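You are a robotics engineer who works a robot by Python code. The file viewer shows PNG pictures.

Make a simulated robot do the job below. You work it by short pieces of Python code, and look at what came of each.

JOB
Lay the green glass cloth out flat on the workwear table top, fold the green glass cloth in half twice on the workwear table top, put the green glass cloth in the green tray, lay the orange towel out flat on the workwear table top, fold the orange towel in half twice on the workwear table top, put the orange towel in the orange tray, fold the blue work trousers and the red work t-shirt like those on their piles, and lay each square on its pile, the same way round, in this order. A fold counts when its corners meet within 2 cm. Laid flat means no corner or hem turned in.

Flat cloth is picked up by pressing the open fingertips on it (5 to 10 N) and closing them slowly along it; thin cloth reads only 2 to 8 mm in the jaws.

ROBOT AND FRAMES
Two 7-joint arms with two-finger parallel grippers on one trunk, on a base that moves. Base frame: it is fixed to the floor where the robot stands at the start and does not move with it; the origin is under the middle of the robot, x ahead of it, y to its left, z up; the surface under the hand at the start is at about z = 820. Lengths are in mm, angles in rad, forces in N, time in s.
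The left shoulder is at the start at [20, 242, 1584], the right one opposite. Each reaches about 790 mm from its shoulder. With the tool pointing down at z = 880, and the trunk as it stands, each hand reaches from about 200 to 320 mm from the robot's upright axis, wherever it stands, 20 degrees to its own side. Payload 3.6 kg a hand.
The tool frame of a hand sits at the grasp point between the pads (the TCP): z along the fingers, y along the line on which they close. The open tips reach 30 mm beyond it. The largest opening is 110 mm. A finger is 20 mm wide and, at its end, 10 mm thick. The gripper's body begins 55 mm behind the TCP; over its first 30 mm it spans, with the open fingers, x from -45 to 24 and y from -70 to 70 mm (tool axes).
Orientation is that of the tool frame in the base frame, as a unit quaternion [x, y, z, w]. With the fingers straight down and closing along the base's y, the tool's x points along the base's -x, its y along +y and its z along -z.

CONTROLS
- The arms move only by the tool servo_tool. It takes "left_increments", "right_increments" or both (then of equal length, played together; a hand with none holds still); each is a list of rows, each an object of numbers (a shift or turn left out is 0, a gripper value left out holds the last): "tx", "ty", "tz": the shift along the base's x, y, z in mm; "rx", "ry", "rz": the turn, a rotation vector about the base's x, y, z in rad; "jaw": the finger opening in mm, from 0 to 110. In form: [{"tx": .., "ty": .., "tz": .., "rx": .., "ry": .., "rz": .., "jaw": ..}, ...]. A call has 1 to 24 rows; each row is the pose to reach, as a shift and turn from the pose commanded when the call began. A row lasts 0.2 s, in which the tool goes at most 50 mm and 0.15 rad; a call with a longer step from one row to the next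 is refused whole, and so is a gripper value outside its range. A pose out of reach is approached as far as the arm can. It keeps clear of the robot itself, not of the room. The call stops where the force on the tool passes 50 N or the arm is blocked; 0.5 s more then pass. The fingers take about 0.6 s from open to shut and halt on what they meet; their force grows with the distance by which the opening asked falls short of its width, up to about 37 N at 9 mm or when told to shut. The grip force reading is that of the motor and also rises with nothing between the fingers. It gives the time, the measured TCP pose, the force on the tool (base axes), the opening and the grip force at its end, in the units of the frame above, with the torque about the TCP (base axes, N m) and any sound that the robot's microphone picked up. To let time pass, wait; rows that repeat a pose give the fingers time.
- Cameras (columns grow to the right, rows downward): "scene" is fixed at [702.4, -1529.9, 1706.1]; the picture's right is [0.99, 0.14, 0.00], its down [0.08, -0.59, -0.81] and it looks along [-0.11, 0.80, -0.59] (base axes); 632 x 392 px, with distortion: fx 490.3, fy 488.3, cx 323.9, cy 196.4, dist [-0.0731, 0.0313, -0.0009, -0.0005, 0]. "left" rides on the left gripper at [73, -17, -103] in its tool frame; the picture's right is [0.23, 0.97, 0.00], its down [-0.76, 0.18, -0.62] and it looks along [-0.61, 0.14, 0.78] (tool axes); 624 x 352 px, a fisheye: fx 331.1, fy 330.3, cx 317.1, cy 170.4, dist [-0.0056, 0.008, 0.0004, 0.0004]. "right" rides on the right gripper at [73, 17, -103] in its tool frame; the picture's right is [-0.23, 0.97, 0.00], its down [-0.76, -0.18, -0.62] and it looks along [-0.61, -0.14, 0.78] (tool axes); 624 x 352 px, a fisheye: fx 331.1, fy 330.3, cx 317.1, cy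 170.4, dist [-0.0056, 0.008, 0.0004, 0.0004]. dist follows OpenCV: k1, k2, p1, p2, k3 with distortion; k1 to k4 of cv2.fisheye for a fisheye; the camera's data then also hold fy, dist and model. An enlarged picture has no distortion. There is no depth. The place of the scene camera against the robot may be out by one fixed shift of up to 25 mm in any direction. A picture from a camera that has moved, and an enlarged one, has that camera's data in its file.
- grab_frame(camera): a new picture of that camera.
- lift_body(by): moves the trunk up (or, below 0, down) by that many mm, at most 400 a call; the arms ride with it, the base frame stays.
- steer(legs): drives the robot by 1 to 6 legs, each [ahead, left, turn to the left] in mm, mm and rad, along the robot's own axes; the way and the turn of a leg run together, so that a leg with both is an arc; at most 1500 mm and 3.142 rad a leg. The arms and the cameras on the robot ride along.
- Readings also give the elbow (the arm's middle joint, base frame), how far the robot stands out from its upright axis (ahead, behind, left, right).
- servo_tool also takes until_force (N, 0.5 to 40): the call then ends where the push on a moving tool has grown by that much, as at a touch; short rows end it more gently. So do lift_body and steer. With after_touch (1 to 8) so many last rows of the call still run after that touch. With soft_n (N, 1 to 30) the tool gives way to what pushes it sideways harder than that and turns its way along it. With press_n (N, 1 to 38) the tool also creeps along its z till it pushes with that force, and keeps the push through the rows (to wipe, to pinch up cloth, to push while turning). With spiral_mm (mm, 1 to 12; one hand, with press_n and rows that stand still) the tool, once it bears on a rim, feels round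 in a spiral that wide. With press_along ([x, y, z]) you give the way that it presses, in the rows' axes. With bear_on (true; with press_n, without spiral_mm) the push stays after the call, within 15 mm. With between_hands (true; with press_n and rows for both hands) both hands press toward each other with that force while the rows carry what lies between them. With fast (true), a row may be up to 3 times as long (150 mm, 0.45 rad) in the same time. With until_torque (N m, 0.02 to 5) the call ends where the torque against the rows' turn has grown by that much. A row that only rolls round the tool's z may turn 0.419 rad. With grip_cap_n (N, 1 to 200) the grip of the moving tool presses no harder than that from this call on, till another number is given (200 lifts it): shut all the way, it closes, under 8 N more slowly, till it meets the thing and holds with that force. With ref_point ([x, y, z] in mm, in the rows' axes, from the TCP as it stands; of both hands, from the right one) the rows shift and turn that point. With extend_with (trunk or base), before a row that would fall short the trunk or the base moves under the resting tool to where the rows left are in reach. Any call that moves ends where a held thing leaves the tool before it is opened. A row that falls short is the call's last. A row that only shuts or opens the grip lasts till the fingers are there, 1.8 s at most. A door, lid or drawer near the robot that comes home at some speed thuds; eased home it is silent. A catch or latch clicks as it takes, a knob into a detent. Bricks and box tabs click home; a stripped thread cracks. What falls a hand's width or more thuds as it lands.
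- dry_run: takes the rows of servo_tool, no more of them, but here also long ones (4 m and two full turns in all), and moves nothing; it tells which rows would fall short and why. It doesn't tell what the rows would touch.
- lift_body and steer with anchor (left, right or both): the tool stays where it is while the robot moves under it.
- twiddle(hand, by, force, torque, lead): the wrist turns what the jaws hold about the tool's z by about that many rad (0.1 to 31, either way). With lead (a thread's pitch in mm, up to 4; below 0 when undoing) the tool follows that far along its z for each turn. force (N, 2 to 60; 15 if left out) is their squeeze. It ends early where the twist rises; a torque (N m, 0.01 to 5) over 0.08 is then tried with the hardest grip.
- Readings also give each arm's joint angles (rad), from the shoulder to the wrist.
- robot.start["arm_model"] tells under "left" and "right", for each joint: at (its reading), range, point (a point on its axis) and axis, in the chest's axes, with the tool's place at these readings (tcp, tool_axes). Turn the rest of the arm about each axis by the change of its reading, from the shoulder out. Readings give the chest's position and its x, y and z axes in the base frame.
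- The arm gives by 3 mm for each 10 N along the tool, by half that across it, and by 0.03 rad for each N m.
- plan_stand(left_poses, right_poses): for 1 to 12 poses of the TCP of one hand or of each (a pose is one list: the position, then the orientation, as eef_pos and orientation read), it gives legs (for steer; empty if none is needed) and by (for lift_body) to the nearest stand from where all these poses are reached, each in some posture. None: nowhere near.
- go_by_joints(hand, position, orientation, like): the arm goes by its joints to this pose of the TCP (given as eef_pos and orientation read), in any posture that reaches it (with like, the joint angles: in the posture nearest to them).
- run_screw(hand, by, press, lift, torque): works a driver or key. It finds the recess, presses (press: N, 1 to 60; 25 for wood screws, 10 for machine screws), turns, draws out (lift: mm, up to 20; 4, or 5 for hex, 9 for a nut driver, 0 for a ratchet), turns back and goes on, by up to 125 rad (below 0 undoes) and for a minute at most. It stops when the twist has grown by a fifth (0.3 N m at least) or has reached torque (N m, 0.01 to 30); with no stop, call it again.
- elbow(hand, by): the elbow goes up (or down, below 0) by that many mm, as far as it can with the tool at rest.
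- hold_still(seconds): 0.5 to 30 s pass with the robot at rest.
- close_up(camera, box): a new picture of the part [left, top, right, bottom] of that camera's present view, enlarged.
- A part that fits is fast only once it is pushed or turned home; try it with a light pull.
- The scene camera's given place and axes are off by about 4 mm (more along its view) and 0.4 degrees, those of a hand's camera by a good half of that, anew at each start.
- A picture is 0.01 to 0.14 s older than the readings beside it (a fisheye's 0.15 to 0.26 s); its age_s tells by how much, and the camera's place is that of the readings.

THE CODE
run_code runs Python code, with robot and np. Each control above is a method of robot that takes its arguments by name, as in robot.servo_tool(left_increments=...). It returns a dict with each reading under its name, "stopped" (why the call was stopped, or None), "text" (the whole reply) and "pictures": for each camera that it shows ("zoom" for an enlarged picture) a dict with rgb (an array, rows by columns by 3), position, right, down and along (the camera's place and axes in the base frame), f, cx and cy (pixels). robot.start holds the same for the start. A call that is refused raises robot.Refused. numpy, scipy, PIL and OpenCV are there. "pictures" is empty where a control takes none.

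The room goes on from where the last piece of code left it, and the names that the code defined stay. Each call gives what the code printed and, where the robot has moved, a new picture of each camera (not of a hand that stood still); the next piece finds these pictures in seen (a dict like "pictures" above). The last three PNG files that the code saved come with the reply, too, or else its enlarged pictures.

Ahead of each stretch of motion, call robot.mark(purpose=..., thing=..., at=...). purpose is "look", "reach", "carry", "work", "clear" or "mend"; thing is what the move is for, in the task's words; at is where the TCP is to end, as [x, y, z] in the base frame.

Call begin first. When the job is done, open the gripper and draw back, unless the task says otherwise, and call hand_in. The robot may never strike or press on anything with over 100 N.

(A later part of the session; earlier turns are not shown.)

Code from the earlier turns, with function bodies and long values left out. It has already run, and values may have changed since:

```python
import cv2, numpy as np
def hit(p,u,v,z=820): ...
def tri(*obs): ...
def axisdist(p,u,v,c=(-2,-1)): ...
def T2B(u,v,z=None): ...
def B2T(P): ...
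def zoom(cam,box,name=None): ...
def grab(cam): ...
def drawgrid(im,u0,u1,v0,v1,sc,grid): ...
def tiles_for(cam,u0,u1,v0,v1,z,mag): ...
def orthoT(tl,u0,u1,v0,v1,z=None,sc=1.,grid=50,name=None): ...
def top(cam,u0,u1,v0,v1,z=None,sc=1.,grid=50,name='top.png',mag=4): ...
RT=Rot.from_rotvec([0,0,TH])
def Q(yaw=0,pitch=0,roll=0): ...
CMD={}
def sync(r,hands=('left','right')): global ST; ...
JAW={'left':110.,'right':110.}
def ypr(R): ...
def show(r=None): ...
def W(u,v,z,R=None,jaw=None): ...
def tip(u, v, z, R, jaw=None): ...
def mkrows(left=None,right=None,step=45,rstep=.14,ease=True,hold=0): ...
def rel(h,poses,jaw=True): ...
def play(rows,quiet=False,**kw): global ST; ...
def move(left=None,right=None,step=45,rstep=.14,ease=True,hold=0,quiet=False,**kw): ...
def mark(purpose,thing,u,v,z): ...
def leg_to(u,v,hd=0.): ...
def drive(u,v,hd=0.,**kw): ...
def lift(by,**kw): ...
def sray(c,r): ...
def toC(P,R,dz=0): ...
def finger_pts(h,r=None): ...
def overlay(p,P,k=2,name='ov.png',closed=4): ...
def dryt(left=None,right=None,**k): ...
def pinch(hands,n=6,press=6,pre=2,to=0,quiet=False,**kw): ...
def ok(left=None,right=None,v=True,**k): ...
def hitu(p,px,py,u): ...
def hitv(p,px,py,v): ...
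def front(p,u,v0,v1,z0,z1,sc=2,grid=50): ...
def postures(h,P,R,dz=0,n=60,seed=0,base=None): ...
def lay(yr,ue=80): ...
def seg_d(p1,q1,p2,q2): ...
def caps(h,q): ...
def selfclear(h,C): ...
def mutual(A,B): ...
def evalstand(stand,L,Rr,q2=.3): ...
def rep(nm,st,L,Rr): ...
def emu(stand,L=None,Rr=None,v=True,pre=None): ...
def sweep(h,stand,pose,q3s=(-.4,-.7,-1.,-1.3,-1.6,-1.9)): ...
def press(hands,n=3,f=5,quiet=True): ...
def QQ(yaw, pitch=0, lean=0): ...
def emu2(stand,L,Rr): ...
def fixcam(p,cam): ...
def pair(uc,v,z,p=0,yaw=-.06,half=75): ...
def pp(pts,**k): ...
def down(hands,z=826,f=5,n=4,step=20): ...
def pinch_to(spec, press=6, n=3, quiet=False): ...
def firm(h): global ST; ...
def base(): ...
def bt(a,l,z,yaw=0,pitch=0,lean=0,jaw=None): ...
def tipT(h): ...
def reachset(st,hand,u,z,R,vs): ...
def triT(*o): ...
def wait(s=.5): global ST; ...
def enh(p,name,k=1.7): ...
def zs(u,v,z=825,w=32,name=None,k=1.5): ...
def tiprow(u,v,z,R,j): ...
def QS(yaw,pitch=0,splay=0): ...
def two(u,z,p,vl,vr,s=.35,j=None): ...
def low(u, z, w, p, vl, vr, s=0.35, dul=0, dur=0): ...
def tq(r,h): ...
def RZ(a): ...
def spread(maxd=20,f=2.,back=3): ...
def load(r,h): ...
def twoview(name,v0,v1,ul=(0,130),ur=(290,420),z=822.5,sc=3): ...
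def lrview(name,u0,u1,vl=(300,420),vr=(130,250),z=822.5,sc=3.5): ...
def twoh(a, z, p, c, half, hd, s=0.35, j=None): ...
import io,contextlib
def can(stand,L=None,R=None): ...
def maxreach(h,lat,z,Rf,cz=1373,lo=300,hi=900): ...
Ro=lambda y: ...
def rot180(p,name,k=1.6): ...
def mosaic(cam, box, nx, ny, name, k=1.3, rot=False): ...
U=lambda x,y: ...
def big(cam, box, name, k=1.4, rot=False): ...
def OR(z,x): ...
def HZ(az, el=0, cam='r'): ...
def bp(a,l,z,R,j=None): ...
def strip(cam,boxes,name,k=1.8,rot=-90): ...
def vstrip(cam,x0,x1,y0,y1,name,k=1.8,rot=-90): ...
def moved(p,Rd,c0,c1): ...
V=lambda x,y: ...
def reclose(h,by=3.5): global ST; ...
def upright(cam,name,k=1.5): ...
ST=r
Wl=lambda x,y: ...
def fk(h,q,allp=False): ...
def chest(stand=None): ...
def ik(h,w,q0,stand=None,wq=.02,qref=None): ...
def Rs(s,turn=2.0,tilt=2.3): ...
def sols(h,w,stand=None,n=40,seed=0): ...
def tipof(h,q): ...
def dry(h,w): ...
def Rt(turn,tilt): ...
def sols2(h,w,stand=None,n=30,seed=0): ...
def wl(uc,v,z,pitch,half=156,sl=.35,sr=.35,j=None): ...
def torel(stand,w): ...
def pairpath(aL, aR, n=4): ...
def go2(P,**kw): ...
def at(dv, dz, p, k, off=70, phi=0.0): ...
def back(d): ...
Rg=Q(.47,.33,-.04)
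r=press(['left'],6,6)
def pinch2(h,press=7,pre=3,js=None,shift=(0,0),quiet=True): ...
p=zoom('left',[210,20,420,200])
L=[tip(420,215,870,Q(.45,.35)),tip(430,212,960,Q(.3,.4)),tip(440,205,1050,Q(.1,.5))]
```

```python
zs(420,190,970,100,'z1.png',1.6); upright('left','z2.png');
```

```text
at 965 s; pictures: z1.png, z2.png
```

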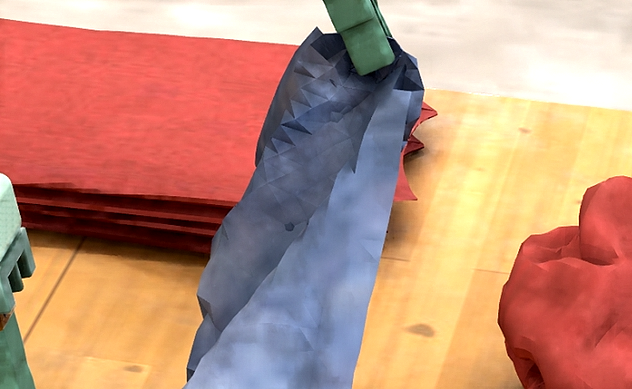

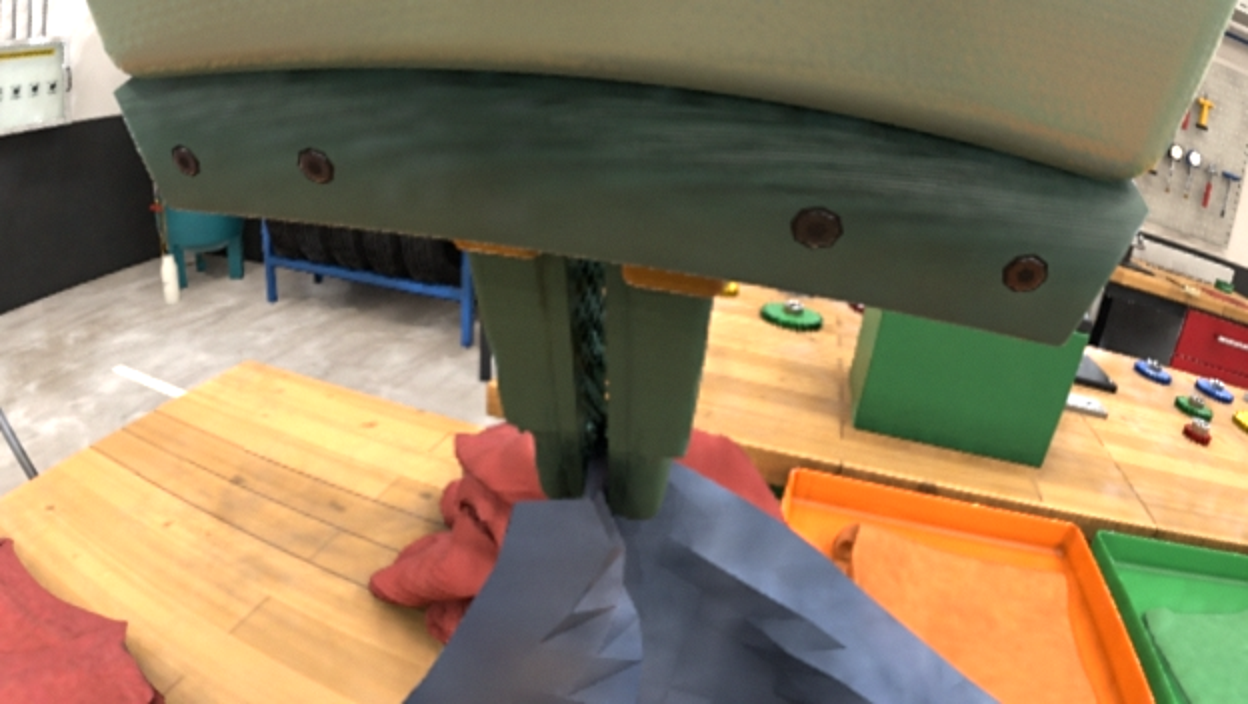

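```python
import inspect
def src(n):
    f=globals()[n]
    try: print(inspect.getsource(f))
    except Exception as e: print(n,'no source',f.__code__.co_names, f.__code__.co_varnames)
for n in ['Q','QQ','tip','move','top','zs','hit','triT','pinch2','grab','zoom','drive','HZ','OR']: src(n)
ps=grab('scene'); pl=grab('left'); pr=grab('right')
from PIL import Image
def savep(p,name,k=2):
    im=Image.fromarray(p['rgb']); im=im.resize((int(im.width*k),int(im.height*k)),Image.LANCZOS); im.save(name)
savep(ps,'z1.png'); savep(pl,'z2.png',1.6); savep(pr,'z3.png',1.6)
```

```text
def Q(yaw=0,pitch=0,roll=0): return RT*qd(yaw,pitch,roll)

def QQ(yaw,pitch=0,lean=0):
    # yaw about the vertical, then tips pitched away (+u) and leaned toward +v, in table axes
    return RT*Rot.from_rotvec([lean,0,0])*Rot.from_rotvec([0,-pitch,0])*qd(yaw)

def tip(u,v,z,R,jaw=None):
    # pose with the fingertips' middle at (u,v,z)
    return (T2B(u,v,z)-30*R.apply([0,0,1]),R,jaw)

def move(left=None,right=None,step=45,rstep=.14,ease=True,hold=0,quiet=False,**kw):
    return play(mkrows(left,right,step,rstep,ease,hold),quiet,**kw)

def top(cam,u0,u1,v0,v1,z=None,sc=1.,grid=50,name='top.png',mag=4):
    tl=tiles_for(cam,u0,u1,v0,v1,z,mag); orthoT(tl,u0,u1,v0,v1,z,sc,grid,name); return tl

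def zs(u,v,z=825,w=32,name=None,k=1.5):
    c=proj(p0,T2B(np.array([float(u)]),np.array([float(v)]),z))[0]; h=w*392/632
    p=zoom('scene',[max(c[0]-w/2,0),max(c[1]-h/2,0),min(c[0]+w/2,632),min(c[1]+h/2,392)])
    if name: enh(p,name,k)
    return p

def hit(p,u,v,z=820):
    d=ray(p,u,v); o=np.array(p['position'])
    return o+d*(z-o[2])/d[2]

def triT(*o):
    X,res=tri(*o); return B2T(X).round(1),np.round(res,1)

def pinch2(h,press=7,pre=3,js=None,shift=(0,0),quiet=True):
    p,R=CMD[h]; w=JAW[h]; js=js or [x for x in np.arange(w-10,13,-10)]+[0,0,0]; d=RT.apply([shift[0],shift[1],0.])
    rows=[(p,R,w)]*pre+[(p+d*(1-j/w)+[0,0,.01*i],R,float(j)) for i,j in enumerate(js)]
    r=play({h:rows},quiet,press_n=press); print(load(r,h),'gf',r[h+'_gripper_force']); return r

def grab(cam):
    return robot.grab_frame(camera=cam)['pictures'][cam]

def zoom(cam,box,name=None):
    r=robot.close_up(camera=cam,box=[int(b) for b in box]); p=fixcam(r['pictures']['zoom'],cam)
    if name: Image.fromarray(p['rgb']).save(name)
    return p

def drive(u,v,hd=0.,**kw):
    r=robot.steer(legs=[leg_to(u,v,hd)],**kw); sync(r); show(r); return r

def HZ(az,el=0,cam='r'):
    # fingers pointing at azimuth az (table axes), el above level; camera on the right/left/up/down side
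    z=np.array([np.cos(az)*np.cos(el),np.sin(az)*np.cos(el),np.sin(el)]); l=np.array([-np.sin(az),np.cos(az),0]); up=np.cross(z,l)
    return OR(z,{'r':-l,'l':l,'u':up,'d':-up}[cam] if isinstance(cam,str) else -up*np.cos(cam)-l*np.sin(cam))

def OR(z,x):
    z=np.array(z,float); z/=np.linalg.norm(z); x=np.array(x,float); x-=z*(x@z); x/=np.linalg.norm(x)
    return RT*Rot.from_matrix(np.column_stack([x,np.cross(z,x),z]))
at 965 s; pictures: z1.png, z2.png, z3.png
```

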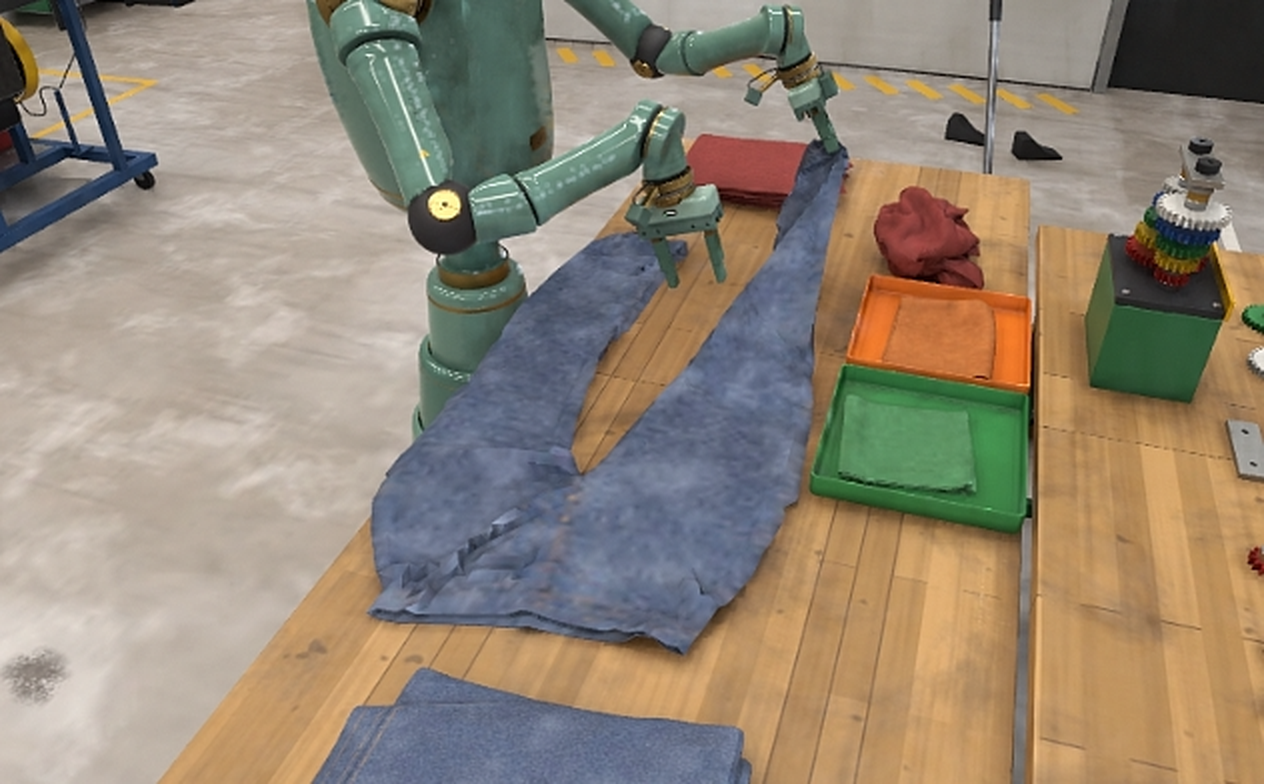

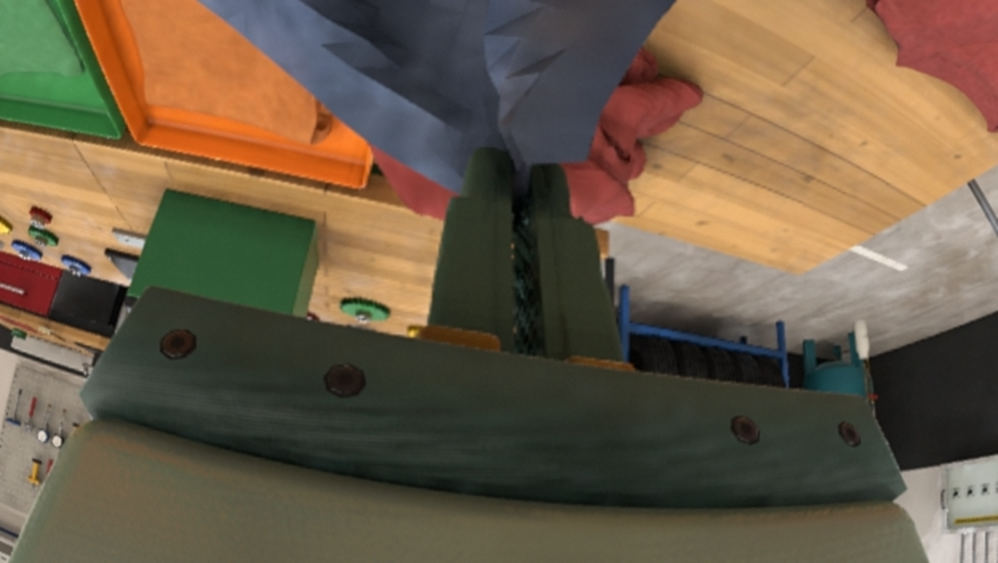

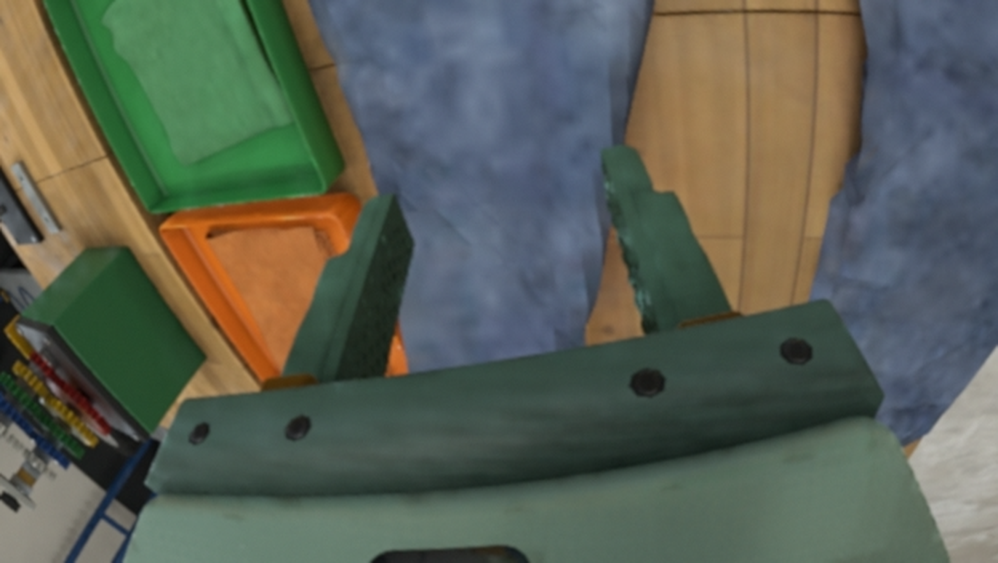

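```python
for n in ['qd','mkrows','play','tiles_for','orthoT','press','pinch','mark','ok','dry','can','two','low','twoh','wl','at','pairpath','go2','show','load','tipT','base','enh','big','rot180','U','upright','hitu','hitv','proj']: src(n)
p=zoom('scene',[360,50,470,140]); enh(p,'z1.png',1.7)
p=zoom('scene',[320,110,450,210]); enh(p,'z2.png',1.7)
```

```text
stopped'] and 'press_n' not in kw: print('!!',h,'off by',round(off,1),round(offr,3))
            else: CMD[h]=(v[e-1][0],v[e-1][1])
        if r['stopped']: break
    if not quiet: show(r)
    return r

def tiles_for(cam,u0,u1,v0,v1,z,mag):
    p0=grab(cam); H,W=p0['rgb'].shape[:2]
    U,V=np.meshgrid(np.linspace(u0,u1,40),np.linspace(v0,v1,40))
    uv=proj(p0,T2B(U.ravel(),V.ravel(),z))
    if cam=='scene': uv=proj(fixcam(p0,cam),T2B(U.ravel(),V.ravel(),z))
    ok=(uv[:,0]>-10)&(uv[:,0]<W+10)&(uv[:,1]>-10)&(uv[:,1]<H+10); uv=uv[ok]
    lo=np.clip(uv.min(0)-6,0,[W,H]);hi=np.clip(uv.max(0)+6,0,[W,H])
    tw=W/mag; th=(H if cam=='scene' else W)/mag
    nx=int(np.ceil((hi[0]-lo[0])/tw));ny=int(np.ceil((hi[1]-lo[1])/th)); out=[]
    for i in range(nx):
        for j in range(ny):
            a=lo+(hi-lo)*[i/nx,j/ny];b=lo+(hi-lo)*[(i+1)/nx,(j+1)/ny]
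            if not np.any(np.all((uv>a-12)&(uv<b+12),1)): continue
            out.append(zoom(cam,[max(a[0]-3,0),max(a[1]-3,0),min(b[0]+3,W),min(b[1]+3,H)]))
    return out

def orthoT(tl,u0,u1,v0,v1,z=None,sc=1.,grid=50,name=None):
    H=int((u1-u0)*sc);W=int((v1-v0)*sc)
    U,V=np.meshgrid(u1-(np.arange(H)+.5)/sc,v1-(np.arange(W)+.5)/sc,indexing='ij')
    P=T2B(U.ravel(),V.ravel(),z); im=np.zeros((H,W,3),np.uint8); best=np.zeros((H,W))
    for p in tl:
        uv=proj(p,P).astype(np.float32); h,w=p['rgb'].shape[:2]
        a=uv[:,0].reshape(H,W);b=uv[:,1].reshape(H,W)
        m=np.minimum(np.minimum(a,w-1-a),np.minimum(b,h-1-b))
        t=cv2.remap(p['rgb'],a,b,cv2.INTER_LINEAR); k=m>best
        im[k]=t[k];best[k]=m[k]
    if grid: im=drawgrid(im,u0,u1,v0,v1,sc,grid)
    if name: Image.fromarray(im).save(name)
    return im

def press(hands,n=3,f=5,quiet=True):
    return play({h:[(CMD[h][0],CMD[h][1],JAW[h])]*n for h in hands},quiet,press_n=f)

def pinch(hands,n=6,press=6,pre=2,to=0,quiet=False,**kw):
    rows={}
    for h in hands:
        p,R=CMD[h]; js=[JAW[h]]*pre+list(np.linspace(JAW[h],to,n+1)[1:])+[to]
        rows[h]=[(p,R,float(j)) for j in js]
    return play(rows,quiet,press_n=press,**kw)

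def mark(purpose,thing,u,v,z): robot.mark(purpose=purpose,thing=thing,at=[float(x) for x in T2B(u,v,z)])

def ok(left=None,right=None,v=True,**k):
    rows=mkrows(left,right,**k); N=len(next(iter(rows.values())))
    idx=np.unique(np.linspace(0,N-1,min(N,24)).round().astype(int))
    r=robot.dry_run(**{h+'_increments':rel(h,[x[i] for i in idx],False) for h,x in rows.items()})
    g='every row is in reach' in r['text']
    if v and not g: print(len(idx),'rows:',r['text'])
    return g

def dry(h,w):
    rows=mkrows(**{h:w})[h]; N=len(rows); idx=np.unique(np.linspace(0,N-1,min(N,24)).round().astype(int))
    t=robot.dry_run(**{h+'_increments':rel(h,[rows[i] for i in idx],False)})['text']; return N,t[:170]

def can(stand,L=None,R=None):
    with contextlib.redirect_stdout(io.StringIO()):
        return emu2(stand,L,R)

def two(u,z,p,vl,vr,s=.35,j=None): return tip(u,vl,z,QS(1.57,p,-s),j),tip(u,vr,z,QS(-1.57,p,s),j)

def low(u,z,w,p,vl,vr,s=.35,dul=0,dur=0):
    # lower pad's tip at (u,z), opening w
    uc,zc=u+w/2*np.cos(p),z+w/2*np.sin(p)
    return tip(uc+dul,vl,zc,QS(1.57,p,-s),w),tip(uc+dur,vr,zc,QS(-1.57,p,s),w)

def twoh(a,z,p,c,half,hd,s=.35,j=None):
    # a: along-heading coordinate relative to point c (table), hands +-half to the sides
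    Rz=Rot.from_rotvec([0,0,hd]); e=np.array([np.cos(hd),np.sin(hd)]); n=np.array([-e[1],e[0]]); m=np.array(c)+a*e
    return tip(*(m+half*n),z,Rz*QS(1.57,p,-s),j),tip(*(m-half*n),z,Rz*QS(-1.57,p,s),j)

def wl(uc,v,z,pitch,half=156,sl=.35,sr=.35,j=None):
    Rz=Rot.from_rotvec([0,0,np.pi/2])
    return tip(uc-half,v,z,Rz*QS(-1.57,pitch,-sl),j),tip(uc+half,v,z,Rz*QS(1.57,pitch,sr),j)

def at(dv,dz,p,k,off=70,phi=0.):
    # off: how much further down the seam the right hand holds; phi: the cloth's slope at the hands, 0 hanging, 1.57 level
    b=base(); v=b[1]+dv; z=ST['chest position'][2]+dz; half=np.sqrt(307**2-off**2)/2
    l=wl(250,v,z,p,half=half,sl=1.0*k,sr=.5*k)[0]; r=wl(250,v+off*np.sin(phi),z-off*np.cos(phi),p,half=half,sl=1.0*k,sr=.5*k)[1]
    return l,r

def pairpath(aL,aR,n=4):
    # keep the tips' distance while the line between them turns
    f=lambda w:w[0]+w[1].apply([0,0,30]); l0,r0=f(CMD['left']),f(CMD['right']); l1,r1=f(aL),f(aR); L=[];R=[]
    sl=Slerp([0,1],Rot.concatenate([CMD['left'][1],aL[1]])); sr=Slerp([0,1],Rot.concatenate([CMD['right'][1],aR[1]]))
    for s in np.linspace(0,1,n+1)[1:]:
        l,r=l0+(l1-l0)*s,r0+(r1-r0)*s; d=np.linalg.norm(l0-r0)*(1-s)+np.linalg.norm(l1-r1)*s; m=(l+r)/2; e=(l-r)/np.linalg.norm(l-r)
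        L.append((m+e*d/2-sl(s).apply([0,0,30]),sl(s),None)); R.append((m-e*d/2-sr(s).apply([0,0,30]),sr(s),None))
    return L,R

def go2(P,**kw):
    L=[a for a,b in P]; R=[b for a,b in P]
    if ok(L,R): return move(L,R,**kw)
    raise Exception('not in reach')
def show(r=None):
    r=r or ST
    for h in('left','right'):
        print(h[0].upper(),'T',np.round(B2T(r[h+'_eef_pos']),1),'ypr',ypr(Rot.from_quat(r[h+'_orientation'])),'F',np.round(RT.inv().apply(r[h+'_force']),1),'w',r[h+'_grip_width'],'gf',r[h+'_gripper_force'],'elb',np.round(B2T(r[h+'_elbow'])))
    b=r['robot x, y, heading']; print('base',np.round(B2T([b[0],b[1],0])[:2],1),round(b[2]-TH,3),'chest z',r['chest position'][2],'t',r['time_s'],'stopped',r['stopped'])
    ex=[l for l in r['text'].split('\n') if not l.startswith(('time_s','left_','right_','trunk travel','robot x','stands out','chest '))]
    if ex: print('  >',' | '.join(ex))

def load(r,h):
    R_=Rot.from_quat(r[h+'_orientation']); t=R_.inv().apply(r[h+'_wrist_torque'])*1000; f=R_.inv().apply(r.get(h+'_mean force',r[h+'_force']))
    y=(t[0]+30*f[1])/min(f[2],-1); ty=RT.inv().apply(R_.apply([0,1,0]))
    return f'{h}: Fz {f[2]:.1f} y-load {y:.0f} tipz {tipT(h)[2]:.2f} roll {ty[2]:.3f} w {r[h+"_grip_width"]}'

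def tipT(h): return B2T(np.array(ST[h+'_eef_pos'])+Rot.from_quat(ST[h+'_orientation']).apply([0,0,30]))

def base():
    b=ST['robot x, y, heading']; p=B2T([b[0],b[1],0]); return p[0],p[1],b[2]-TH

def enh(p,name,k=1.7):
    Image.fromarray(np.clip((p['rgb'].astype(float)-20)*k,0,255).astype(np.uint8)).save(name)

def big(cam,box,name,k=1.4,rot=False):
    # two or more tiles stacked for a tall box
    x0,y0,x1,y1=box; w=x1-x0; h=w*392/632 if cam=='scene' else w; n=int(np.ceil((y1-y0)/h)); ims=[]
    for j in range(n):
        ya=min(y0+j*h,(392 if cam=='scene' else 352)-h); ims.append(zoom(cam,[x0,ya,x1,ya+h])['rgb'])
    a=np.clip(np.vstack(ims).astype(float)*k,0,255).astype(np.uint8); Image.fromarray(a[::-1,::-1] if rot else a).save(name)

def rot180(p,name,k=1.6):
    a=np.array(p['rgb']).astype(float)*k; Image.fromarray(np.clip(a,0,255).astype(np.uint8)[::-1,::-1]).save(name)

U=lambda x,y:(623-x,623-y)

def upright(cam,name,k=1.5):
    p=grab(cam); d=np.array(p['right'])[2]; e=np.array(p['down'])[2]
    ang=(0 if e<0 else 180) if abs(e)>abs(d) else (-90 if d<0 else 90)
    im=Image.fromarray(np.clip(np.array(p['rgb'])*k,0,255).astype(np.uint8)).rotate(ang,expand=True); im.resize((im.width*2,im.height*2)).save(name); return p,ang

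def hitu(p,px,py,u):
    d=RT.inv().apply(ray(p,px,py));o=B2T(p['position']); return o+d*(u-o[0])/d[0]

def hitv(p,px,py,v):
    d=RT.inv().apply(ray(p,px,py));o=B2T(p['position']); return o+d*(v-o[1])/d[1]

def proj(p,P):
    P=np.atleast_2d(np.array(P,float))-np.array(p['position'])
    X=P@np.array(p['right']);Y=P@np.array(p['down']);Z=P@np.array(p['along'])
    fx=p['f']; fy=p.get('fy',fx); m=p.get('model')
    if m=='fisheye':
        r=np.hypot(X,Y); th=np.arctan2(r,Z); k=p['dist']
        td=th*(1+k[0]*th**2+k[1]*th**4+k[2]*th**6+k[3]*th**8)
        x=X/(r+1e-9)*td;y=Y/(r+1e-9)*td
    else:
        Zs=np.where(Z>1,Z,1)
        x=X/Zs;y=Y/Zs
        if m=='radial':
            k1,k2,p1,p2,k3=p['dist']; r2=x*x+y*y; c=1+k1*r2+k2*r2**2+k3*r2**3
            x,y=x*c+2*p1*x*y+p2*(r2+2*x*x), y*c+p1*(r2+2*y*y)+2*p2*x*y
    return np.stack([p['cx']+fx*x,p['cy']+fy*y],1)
at 965 s; pictures: z1.png, z2.png
```

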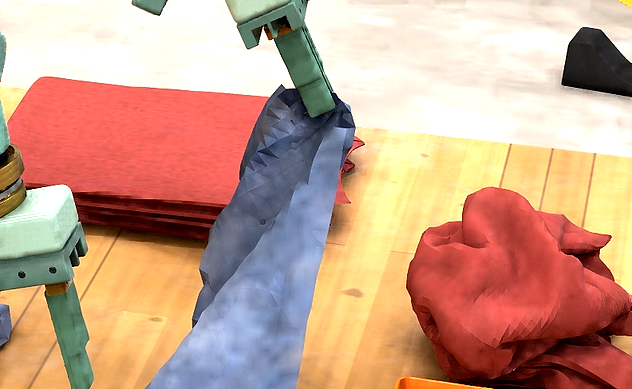

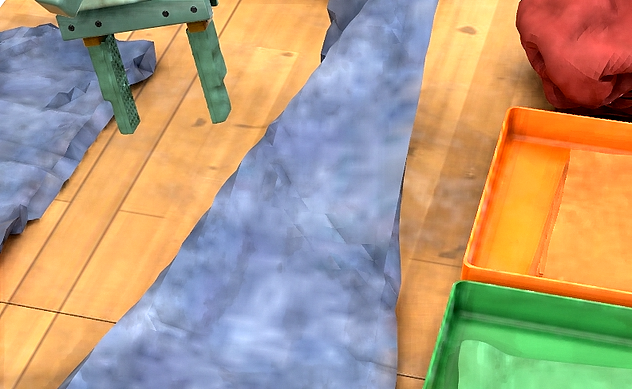

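```python
tl=top('scene',-80,560,-860,320,z=826,sc=1.2,name='z1.png')
```

```text
at 965 s; pictures: z1.png
```

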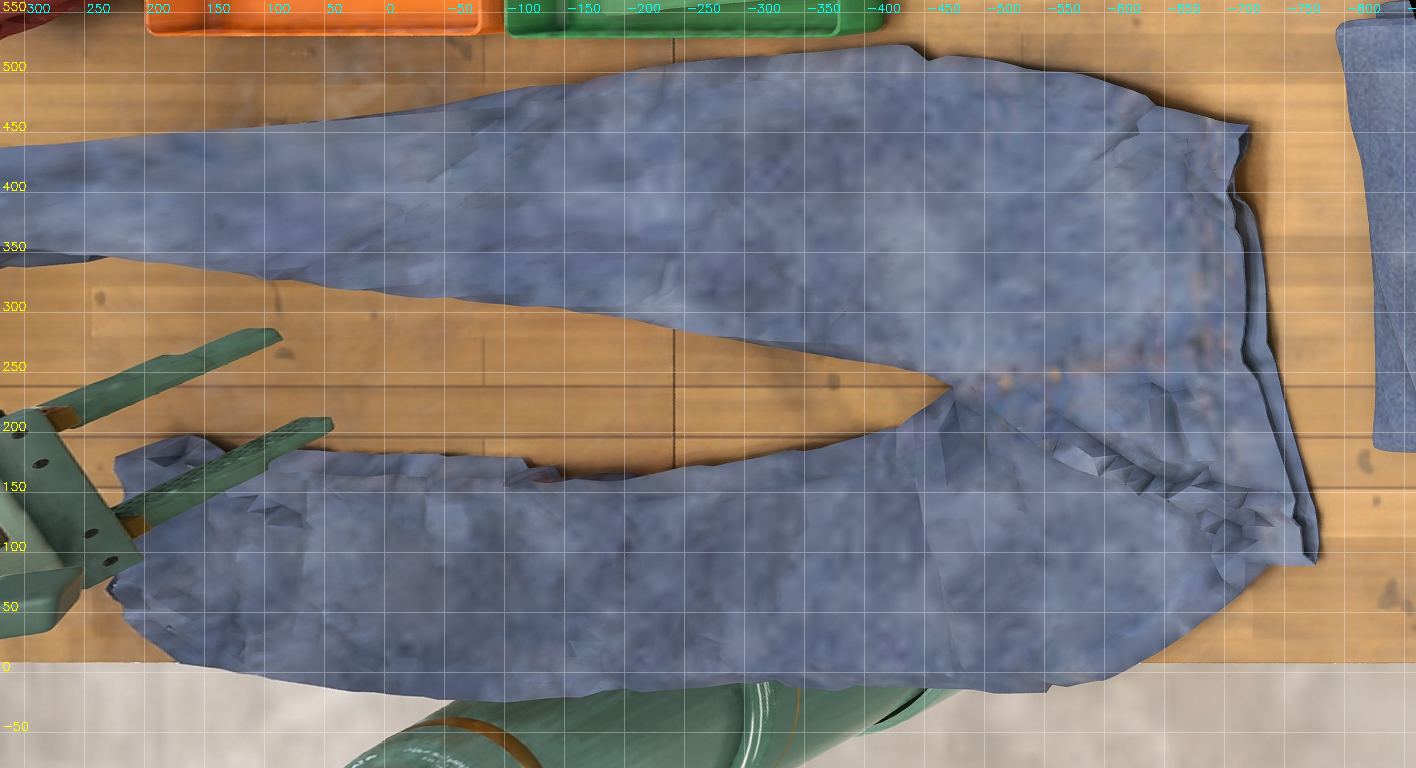

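```python
show()
W=[tip(455,206,1043,Q(.05,1.0)),tip(470,206,1035,Q(0,1.55))]
W2=[tip(440,225,975,Q(0,1.5)),tip(380,245,935,Q(0,1.35)),tip(300,258,895,Q(0,1.0)),tip(262,266,850,Q(0,.5))]
print(ok(W+W2))
```

```text
L T [ 426.   207.5 1072.9] ypr [0.1  0.49 0.01] F [-0.1 -1.1 -1.4] w 3.7 gf 36.9 elb [  88.  314. 1154.]
R T [ 317.4 -222.6 1029.3] ypr [ 1.58  0.   -0.29] F [ 0.3  0.2 -0.6] w 60.4 gf 0.0 elb [  56. -419. 1156.]
base [-141.8  -27.7] 0.001 chest z 1374.6 t 964.7 stopped None
  > stops so far: 1
True
at 965 s; pictures: scene
```

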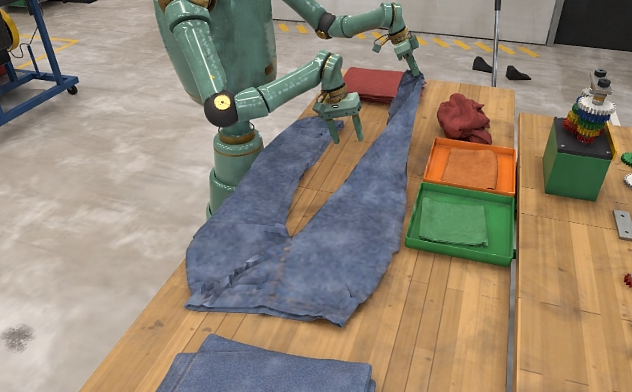

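```python
mark('work','blue work trousers',470,206,1035)
r=move(W,hold=2)
p=zoom('scene',[360,50,480,150]); enh(p,'z1.png',1.7)
```

```text
L T [ 438.3  205.  1036.6] ypr [ 0.17  1.55 -0.17] F [-0.5 -0.9 -2.3] w 3.7 gf 37.1 elb [ -26.  288. 1081.]
R T [ 317.3 -222.6 1029.4] ypr [ 1.58  0.   -0.29] F [ 1.3 -0.2  0.2] w 60.4 gf 0.0 elb [  57. -422. 1158.]
base [-141.8  -27.7] 0.001 chest z 1375.1 t 967.2 stopped None
  > left joints allow a turn about the tool's z of: [6.109, -4.363] | stops so far: 1
at 968 s; pictures: scene, left, z1.png
```

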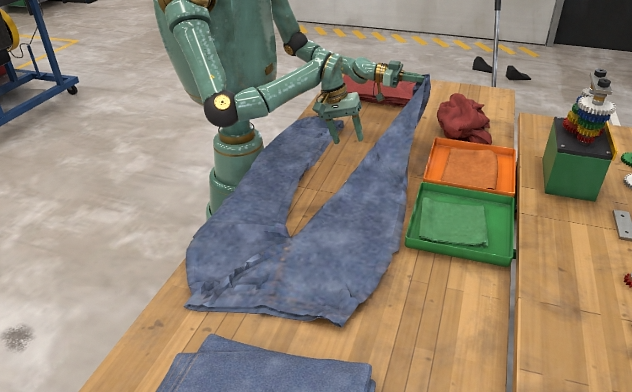

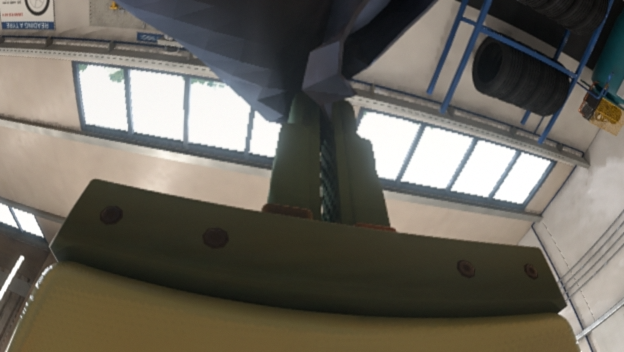

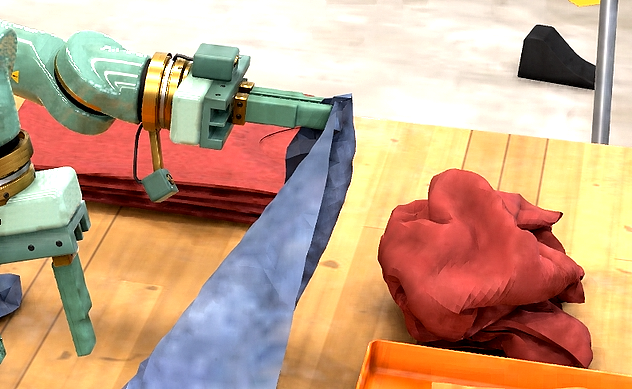

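```python
mark('work','blue work trousers',400,245,945)
r=move([tip(462,222,975,Q(0,1.55)),tip(400,245,945,Q(0,1.45))],step=30,hold=2)
p=zoom('scene',[350,60,470,160]); enh(p,'z1.png',1.7)
```

```text
L T [370.  244.5 948.4] ypr [ 0.    1.45 -0.  ] F [ 0.4 -0.6  0. ] w 3.5 gf 37.4 elb [ -80.  318. 1084.]
R T [ 317.4 -222.6 1029.3] ypr [ 1.58  0.   -0.29] F [ 0.3  0.2 -0.8] w 60.4 gf 0.2 elb [  57. -422. 1158.]
base [-141.8  -27.7] 0.001 chest z 1375.1 t 969.3 stopped None
  > left joints allow a turn about the tool's z of: [5.411, -0.698] | stops so far: 1
at 969 s; pictures: scene, left, z1.png
```

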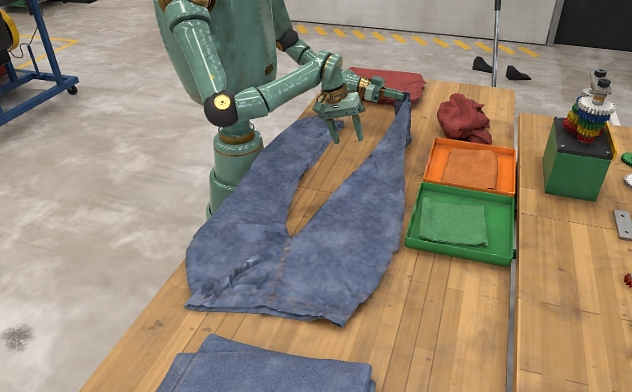

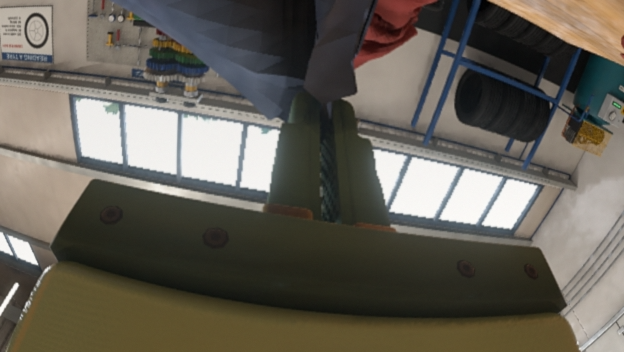

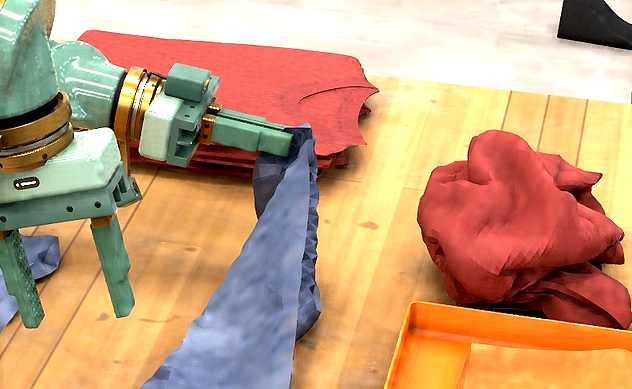

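```python
p=zoom('scene',[372,85,432,122]); enh(p,'z1.png',2.0)
p2=zoom('scene',[372,118,432,155]); enh(p2,'z2.png',2.0)
p3=zoom('scene',[360,150,430,194]); enh(p3,'z3.png',2.0)
print(B2T(hit(p2,350,260,824)))
```

```text
[435.91 127.95 824.  ]
at 969 s; pictures: z1.png, z2.png, z3.png
```

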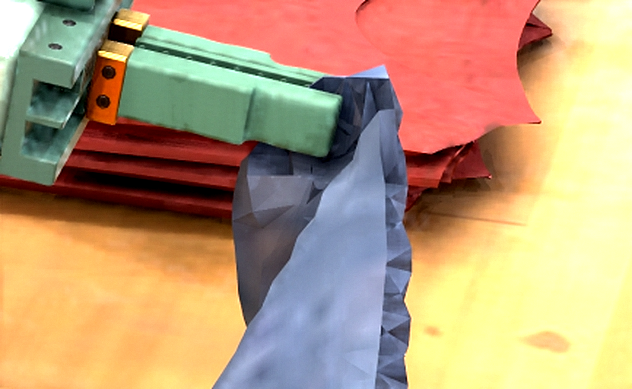

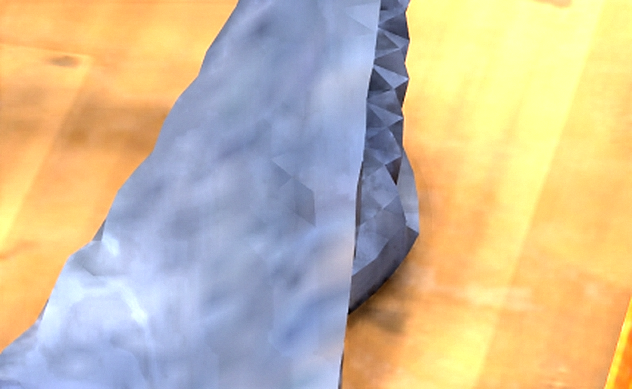

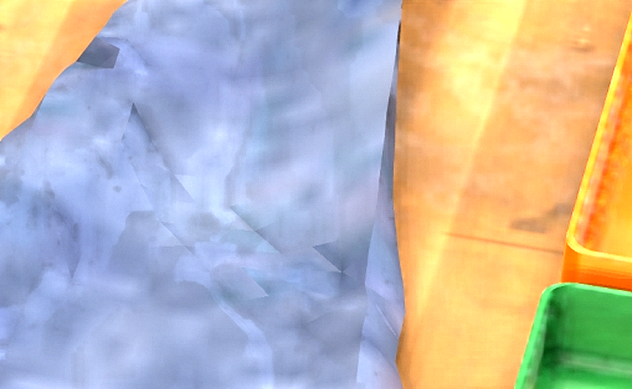

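```python
mark('work','blue work trousers',270,266,880)
r=move([tip(335,258,915,Q(0,1.15)),tip(270,266,880,Q(0,.8))],step=30,hold=2)
p=zoom('scene',[335,80,445,175]); enh(p,'z1.png',1.7)
```

```text
L T [246.2 264.7 903. ] ypr [-0.   0.8  0. ] F [-0.  -0.5  0.2] w 3.5 gf 37.4 elb [-109.  419. 1139.]
R T [ 317.2 -222.5 1029.4] ypr [ 1.58  0.   -0.29] F [-0.2 -0.8 -0.7] w 60.4 gf 0.0 elb [  57. -422. 1158.]
base [-141.8  -27.7] 0.001 chest z 1375.1 t 971.5 stopped None
  > left joints allow a turn about the tool's z of: [5.76, -2.618] | stops so far: 1
at 972 s; pictures: scene, left, z1.png
```

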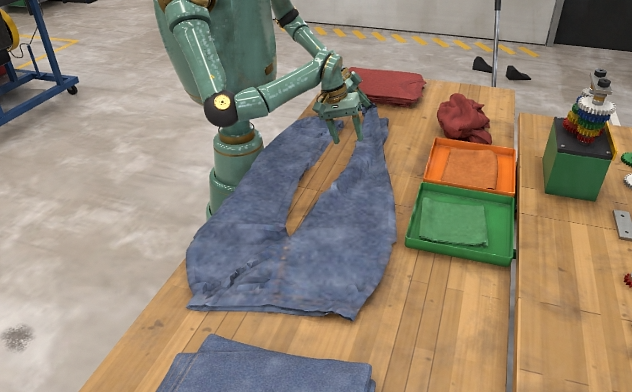

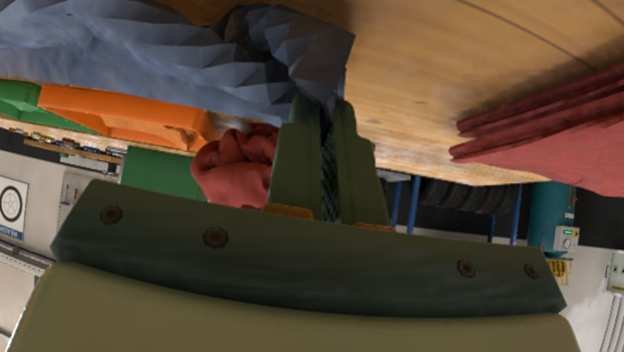

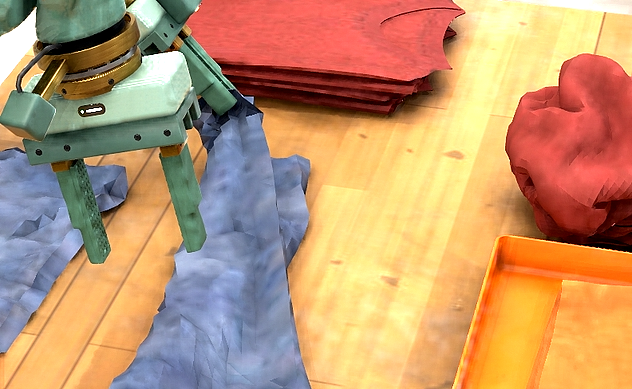

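```python
tl=top('scene',-80,560,-860,340,z=826,sc=1.15,name='z1.png')
p=zoom('scene',[352,100,402,131]); enh(p,'z2.png',2.0)
p2=zoom('scene',[352,125,402,156]); enh(p2,'z3.png',2.0)
```

```text
at 972 s; pictures: z1.png, z2.png, z3.png
```

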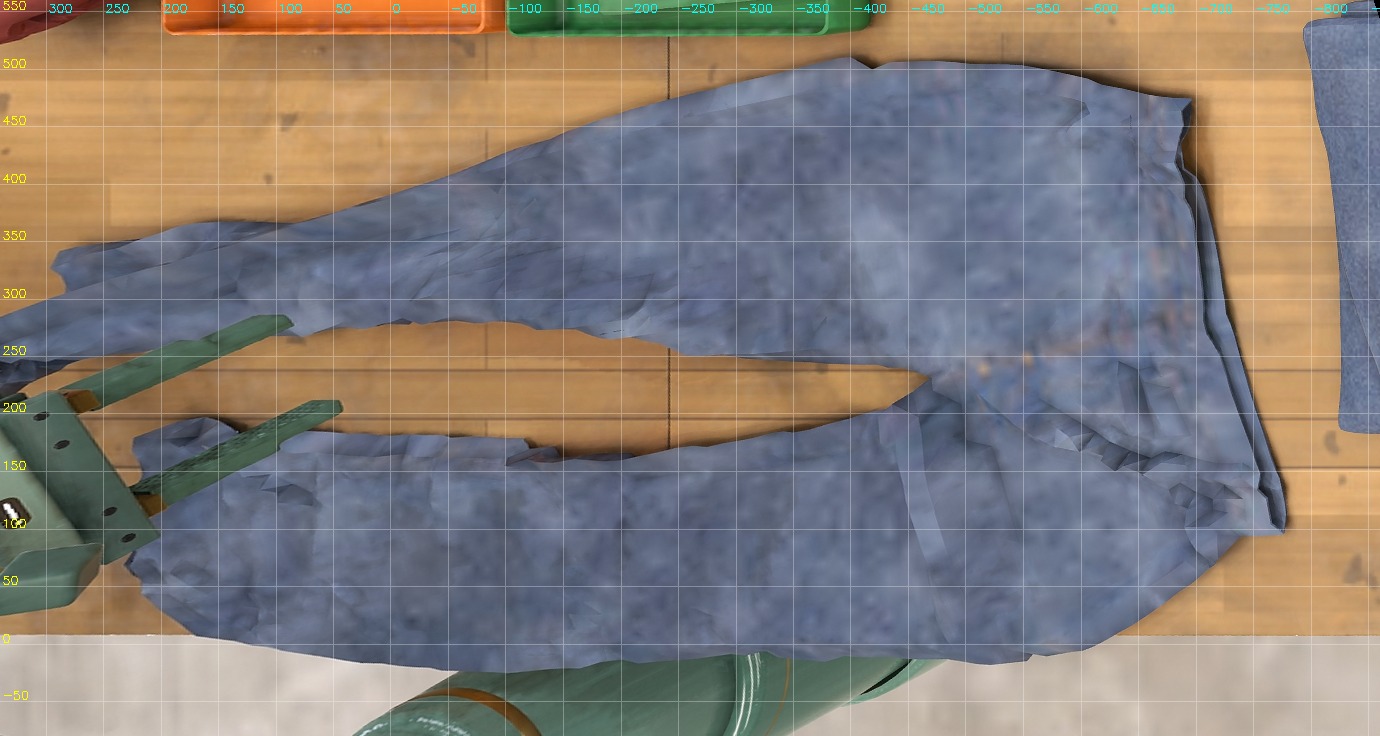

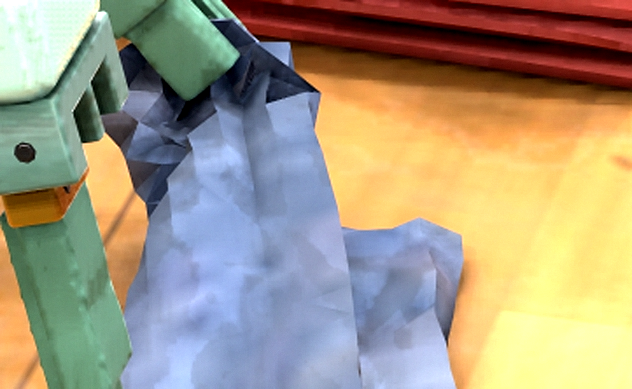

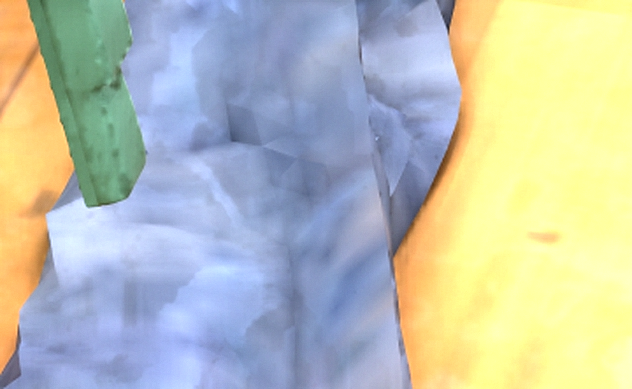

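```python
p=zoom('left',[170,0,370,200]); rot180(p,'z1.png',1.8)
p=zoom('left',[0,0,200,200]); rot180(p,'z2.png',1.8)
pr=grab('right'); savep(pr,'z3.png',1.6)
```

```text
at 972 s; pictures: z1.png, z2.png, z3.png
```

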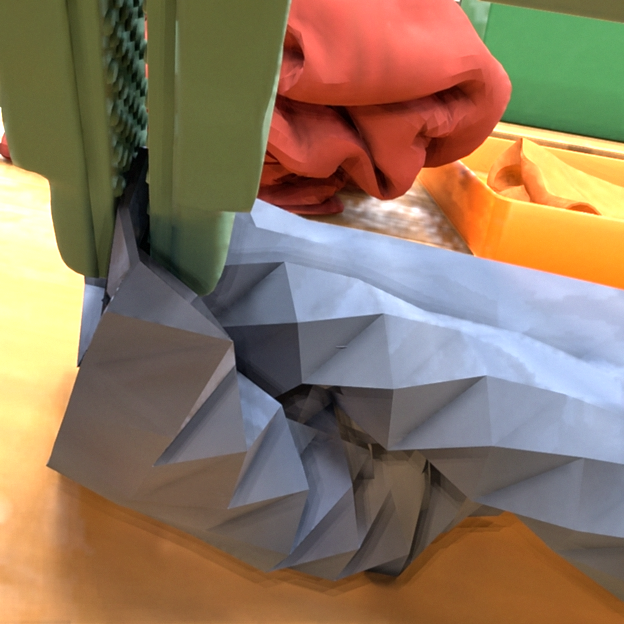

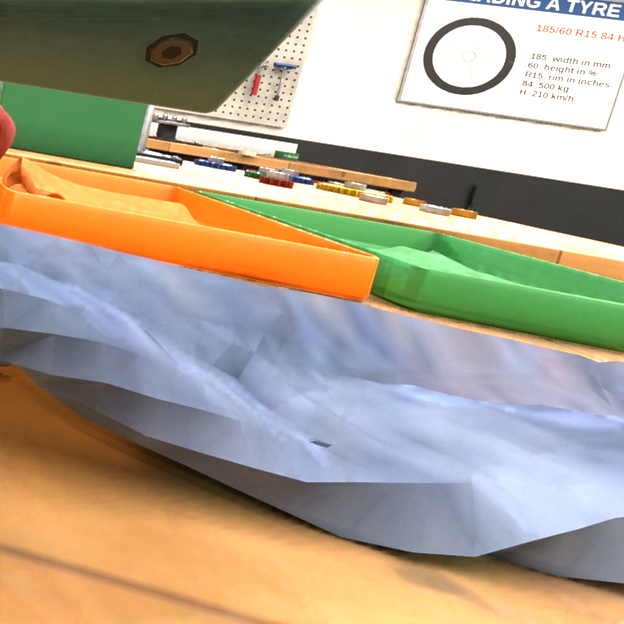

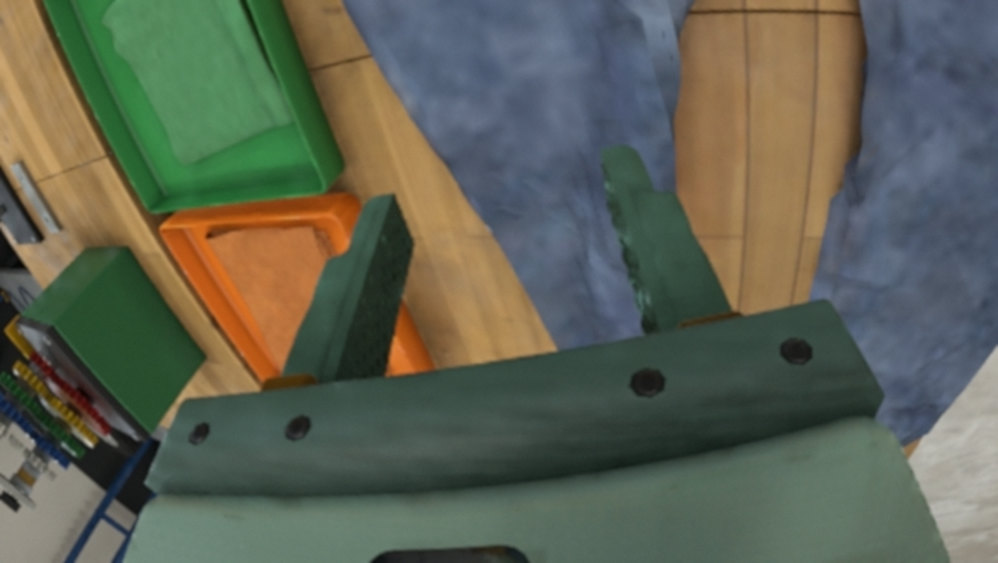

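```python
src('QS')
for lat in (420,500,540):
    print(lat,[(p,s,maxreach('left',lat,850,QS(1.57,p,s))) for p,s in((.4,-.35),(.4,0),(.4,.3),(.7,0),(.7,.3))])
st=(-140,200,.5,1375)
for yaw in (np.pi,-np.pi+.01):
  print(can(st,[tip(270,266,880,Q(0,.8)),tip(215,262,850,Q(0,.5))],[tip(340,280,900,QQ(yaw,.2,.15)),tip(340,280,822,QQ(yaw,.2,0)),tip(410,290,850,QQ(yaw,.3,0))]))
print(ST['right_joints'] if 'right_joints' in ST else [k for k in ST])
```

```text
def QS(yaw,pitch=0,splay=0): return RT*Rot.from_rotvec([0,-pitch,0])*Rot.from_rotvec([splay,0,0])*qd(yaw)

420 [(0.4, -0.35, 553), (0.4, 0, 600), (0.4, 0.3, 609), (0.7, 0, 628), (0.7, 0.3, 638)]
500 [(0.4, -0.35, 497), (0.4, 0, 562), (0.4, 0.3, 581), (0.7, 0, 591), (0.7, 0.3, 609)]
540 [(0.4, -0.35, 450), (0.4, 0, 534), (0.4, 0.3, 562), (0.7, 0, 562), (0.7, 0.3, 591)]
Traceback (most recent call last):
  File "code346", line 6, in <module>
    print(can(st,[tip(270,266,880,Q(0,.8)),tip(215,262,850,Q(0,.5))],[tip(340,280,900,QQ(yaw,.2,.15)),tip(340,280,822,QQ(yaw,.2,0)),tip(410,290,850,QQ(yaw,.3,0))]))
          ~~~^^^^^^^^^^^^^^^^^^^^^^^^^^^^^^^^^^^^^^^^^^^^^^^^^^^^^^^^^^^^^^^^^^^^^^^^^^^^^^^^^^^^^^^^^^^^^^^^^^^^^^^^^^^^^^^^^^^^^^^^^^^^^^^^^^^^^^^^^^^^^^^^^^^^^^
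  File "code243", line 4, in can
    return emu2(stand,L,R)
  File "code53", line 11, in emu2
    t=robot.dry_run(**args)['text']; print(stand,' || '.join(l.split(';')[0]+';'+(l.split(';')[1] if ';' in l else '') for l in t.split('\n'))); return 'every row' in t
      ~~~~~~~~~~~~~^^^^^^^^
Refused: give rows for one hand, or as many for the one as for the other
at 972 s; pictures: scene
```

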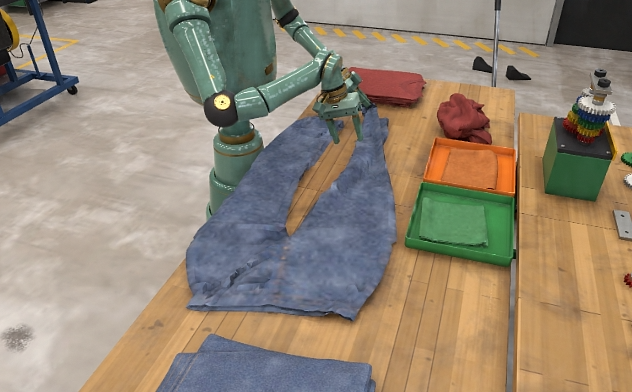

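```python
print([k for k in ST if 'joint' in k]); print(ST.get('right_joints'), ST.get('right_joint_angles'))
for st in [(-140,200,.5,1375),(-140,220,.35,1375)]:
  with contextlib.redirect_stdout(io.StringIO()) as f:
    emu2(st,[tip(270,266,880,Q(0,.8)),tip(240,262,860,Q(0,.6)),tip(215,262,830,Q(0,.4))],[tip(340,280,900,QQ(2.6,.2,.15)),tip(340,280,822,QQ(3.14,.2,0)),tip(410,290,850,QQ(3.14,.3,0))])
    emu2(st,None,[tip(340,270,900,QQ(1.57,.1,.35)),tip(340,270,822,QQ(1.57,0,.35)),tip(410,290,850,QQ(1.57,.2,.35))])
  print(f.getvalue())
```

```text
['left_joint angles', 'right_joint angles', "left joints allow a turn about the tool's z of"]
None None
(-140, 200, 0.5, 1375) every row is in reach;
(-140, 200, 0.5, 1375) every row is in reach;

(-140, 220, 0.35, 1375) every row is in reach;
(-140, 220, 0.35, 1375) every row is in reach;
at 972 s; pictures: scene
```

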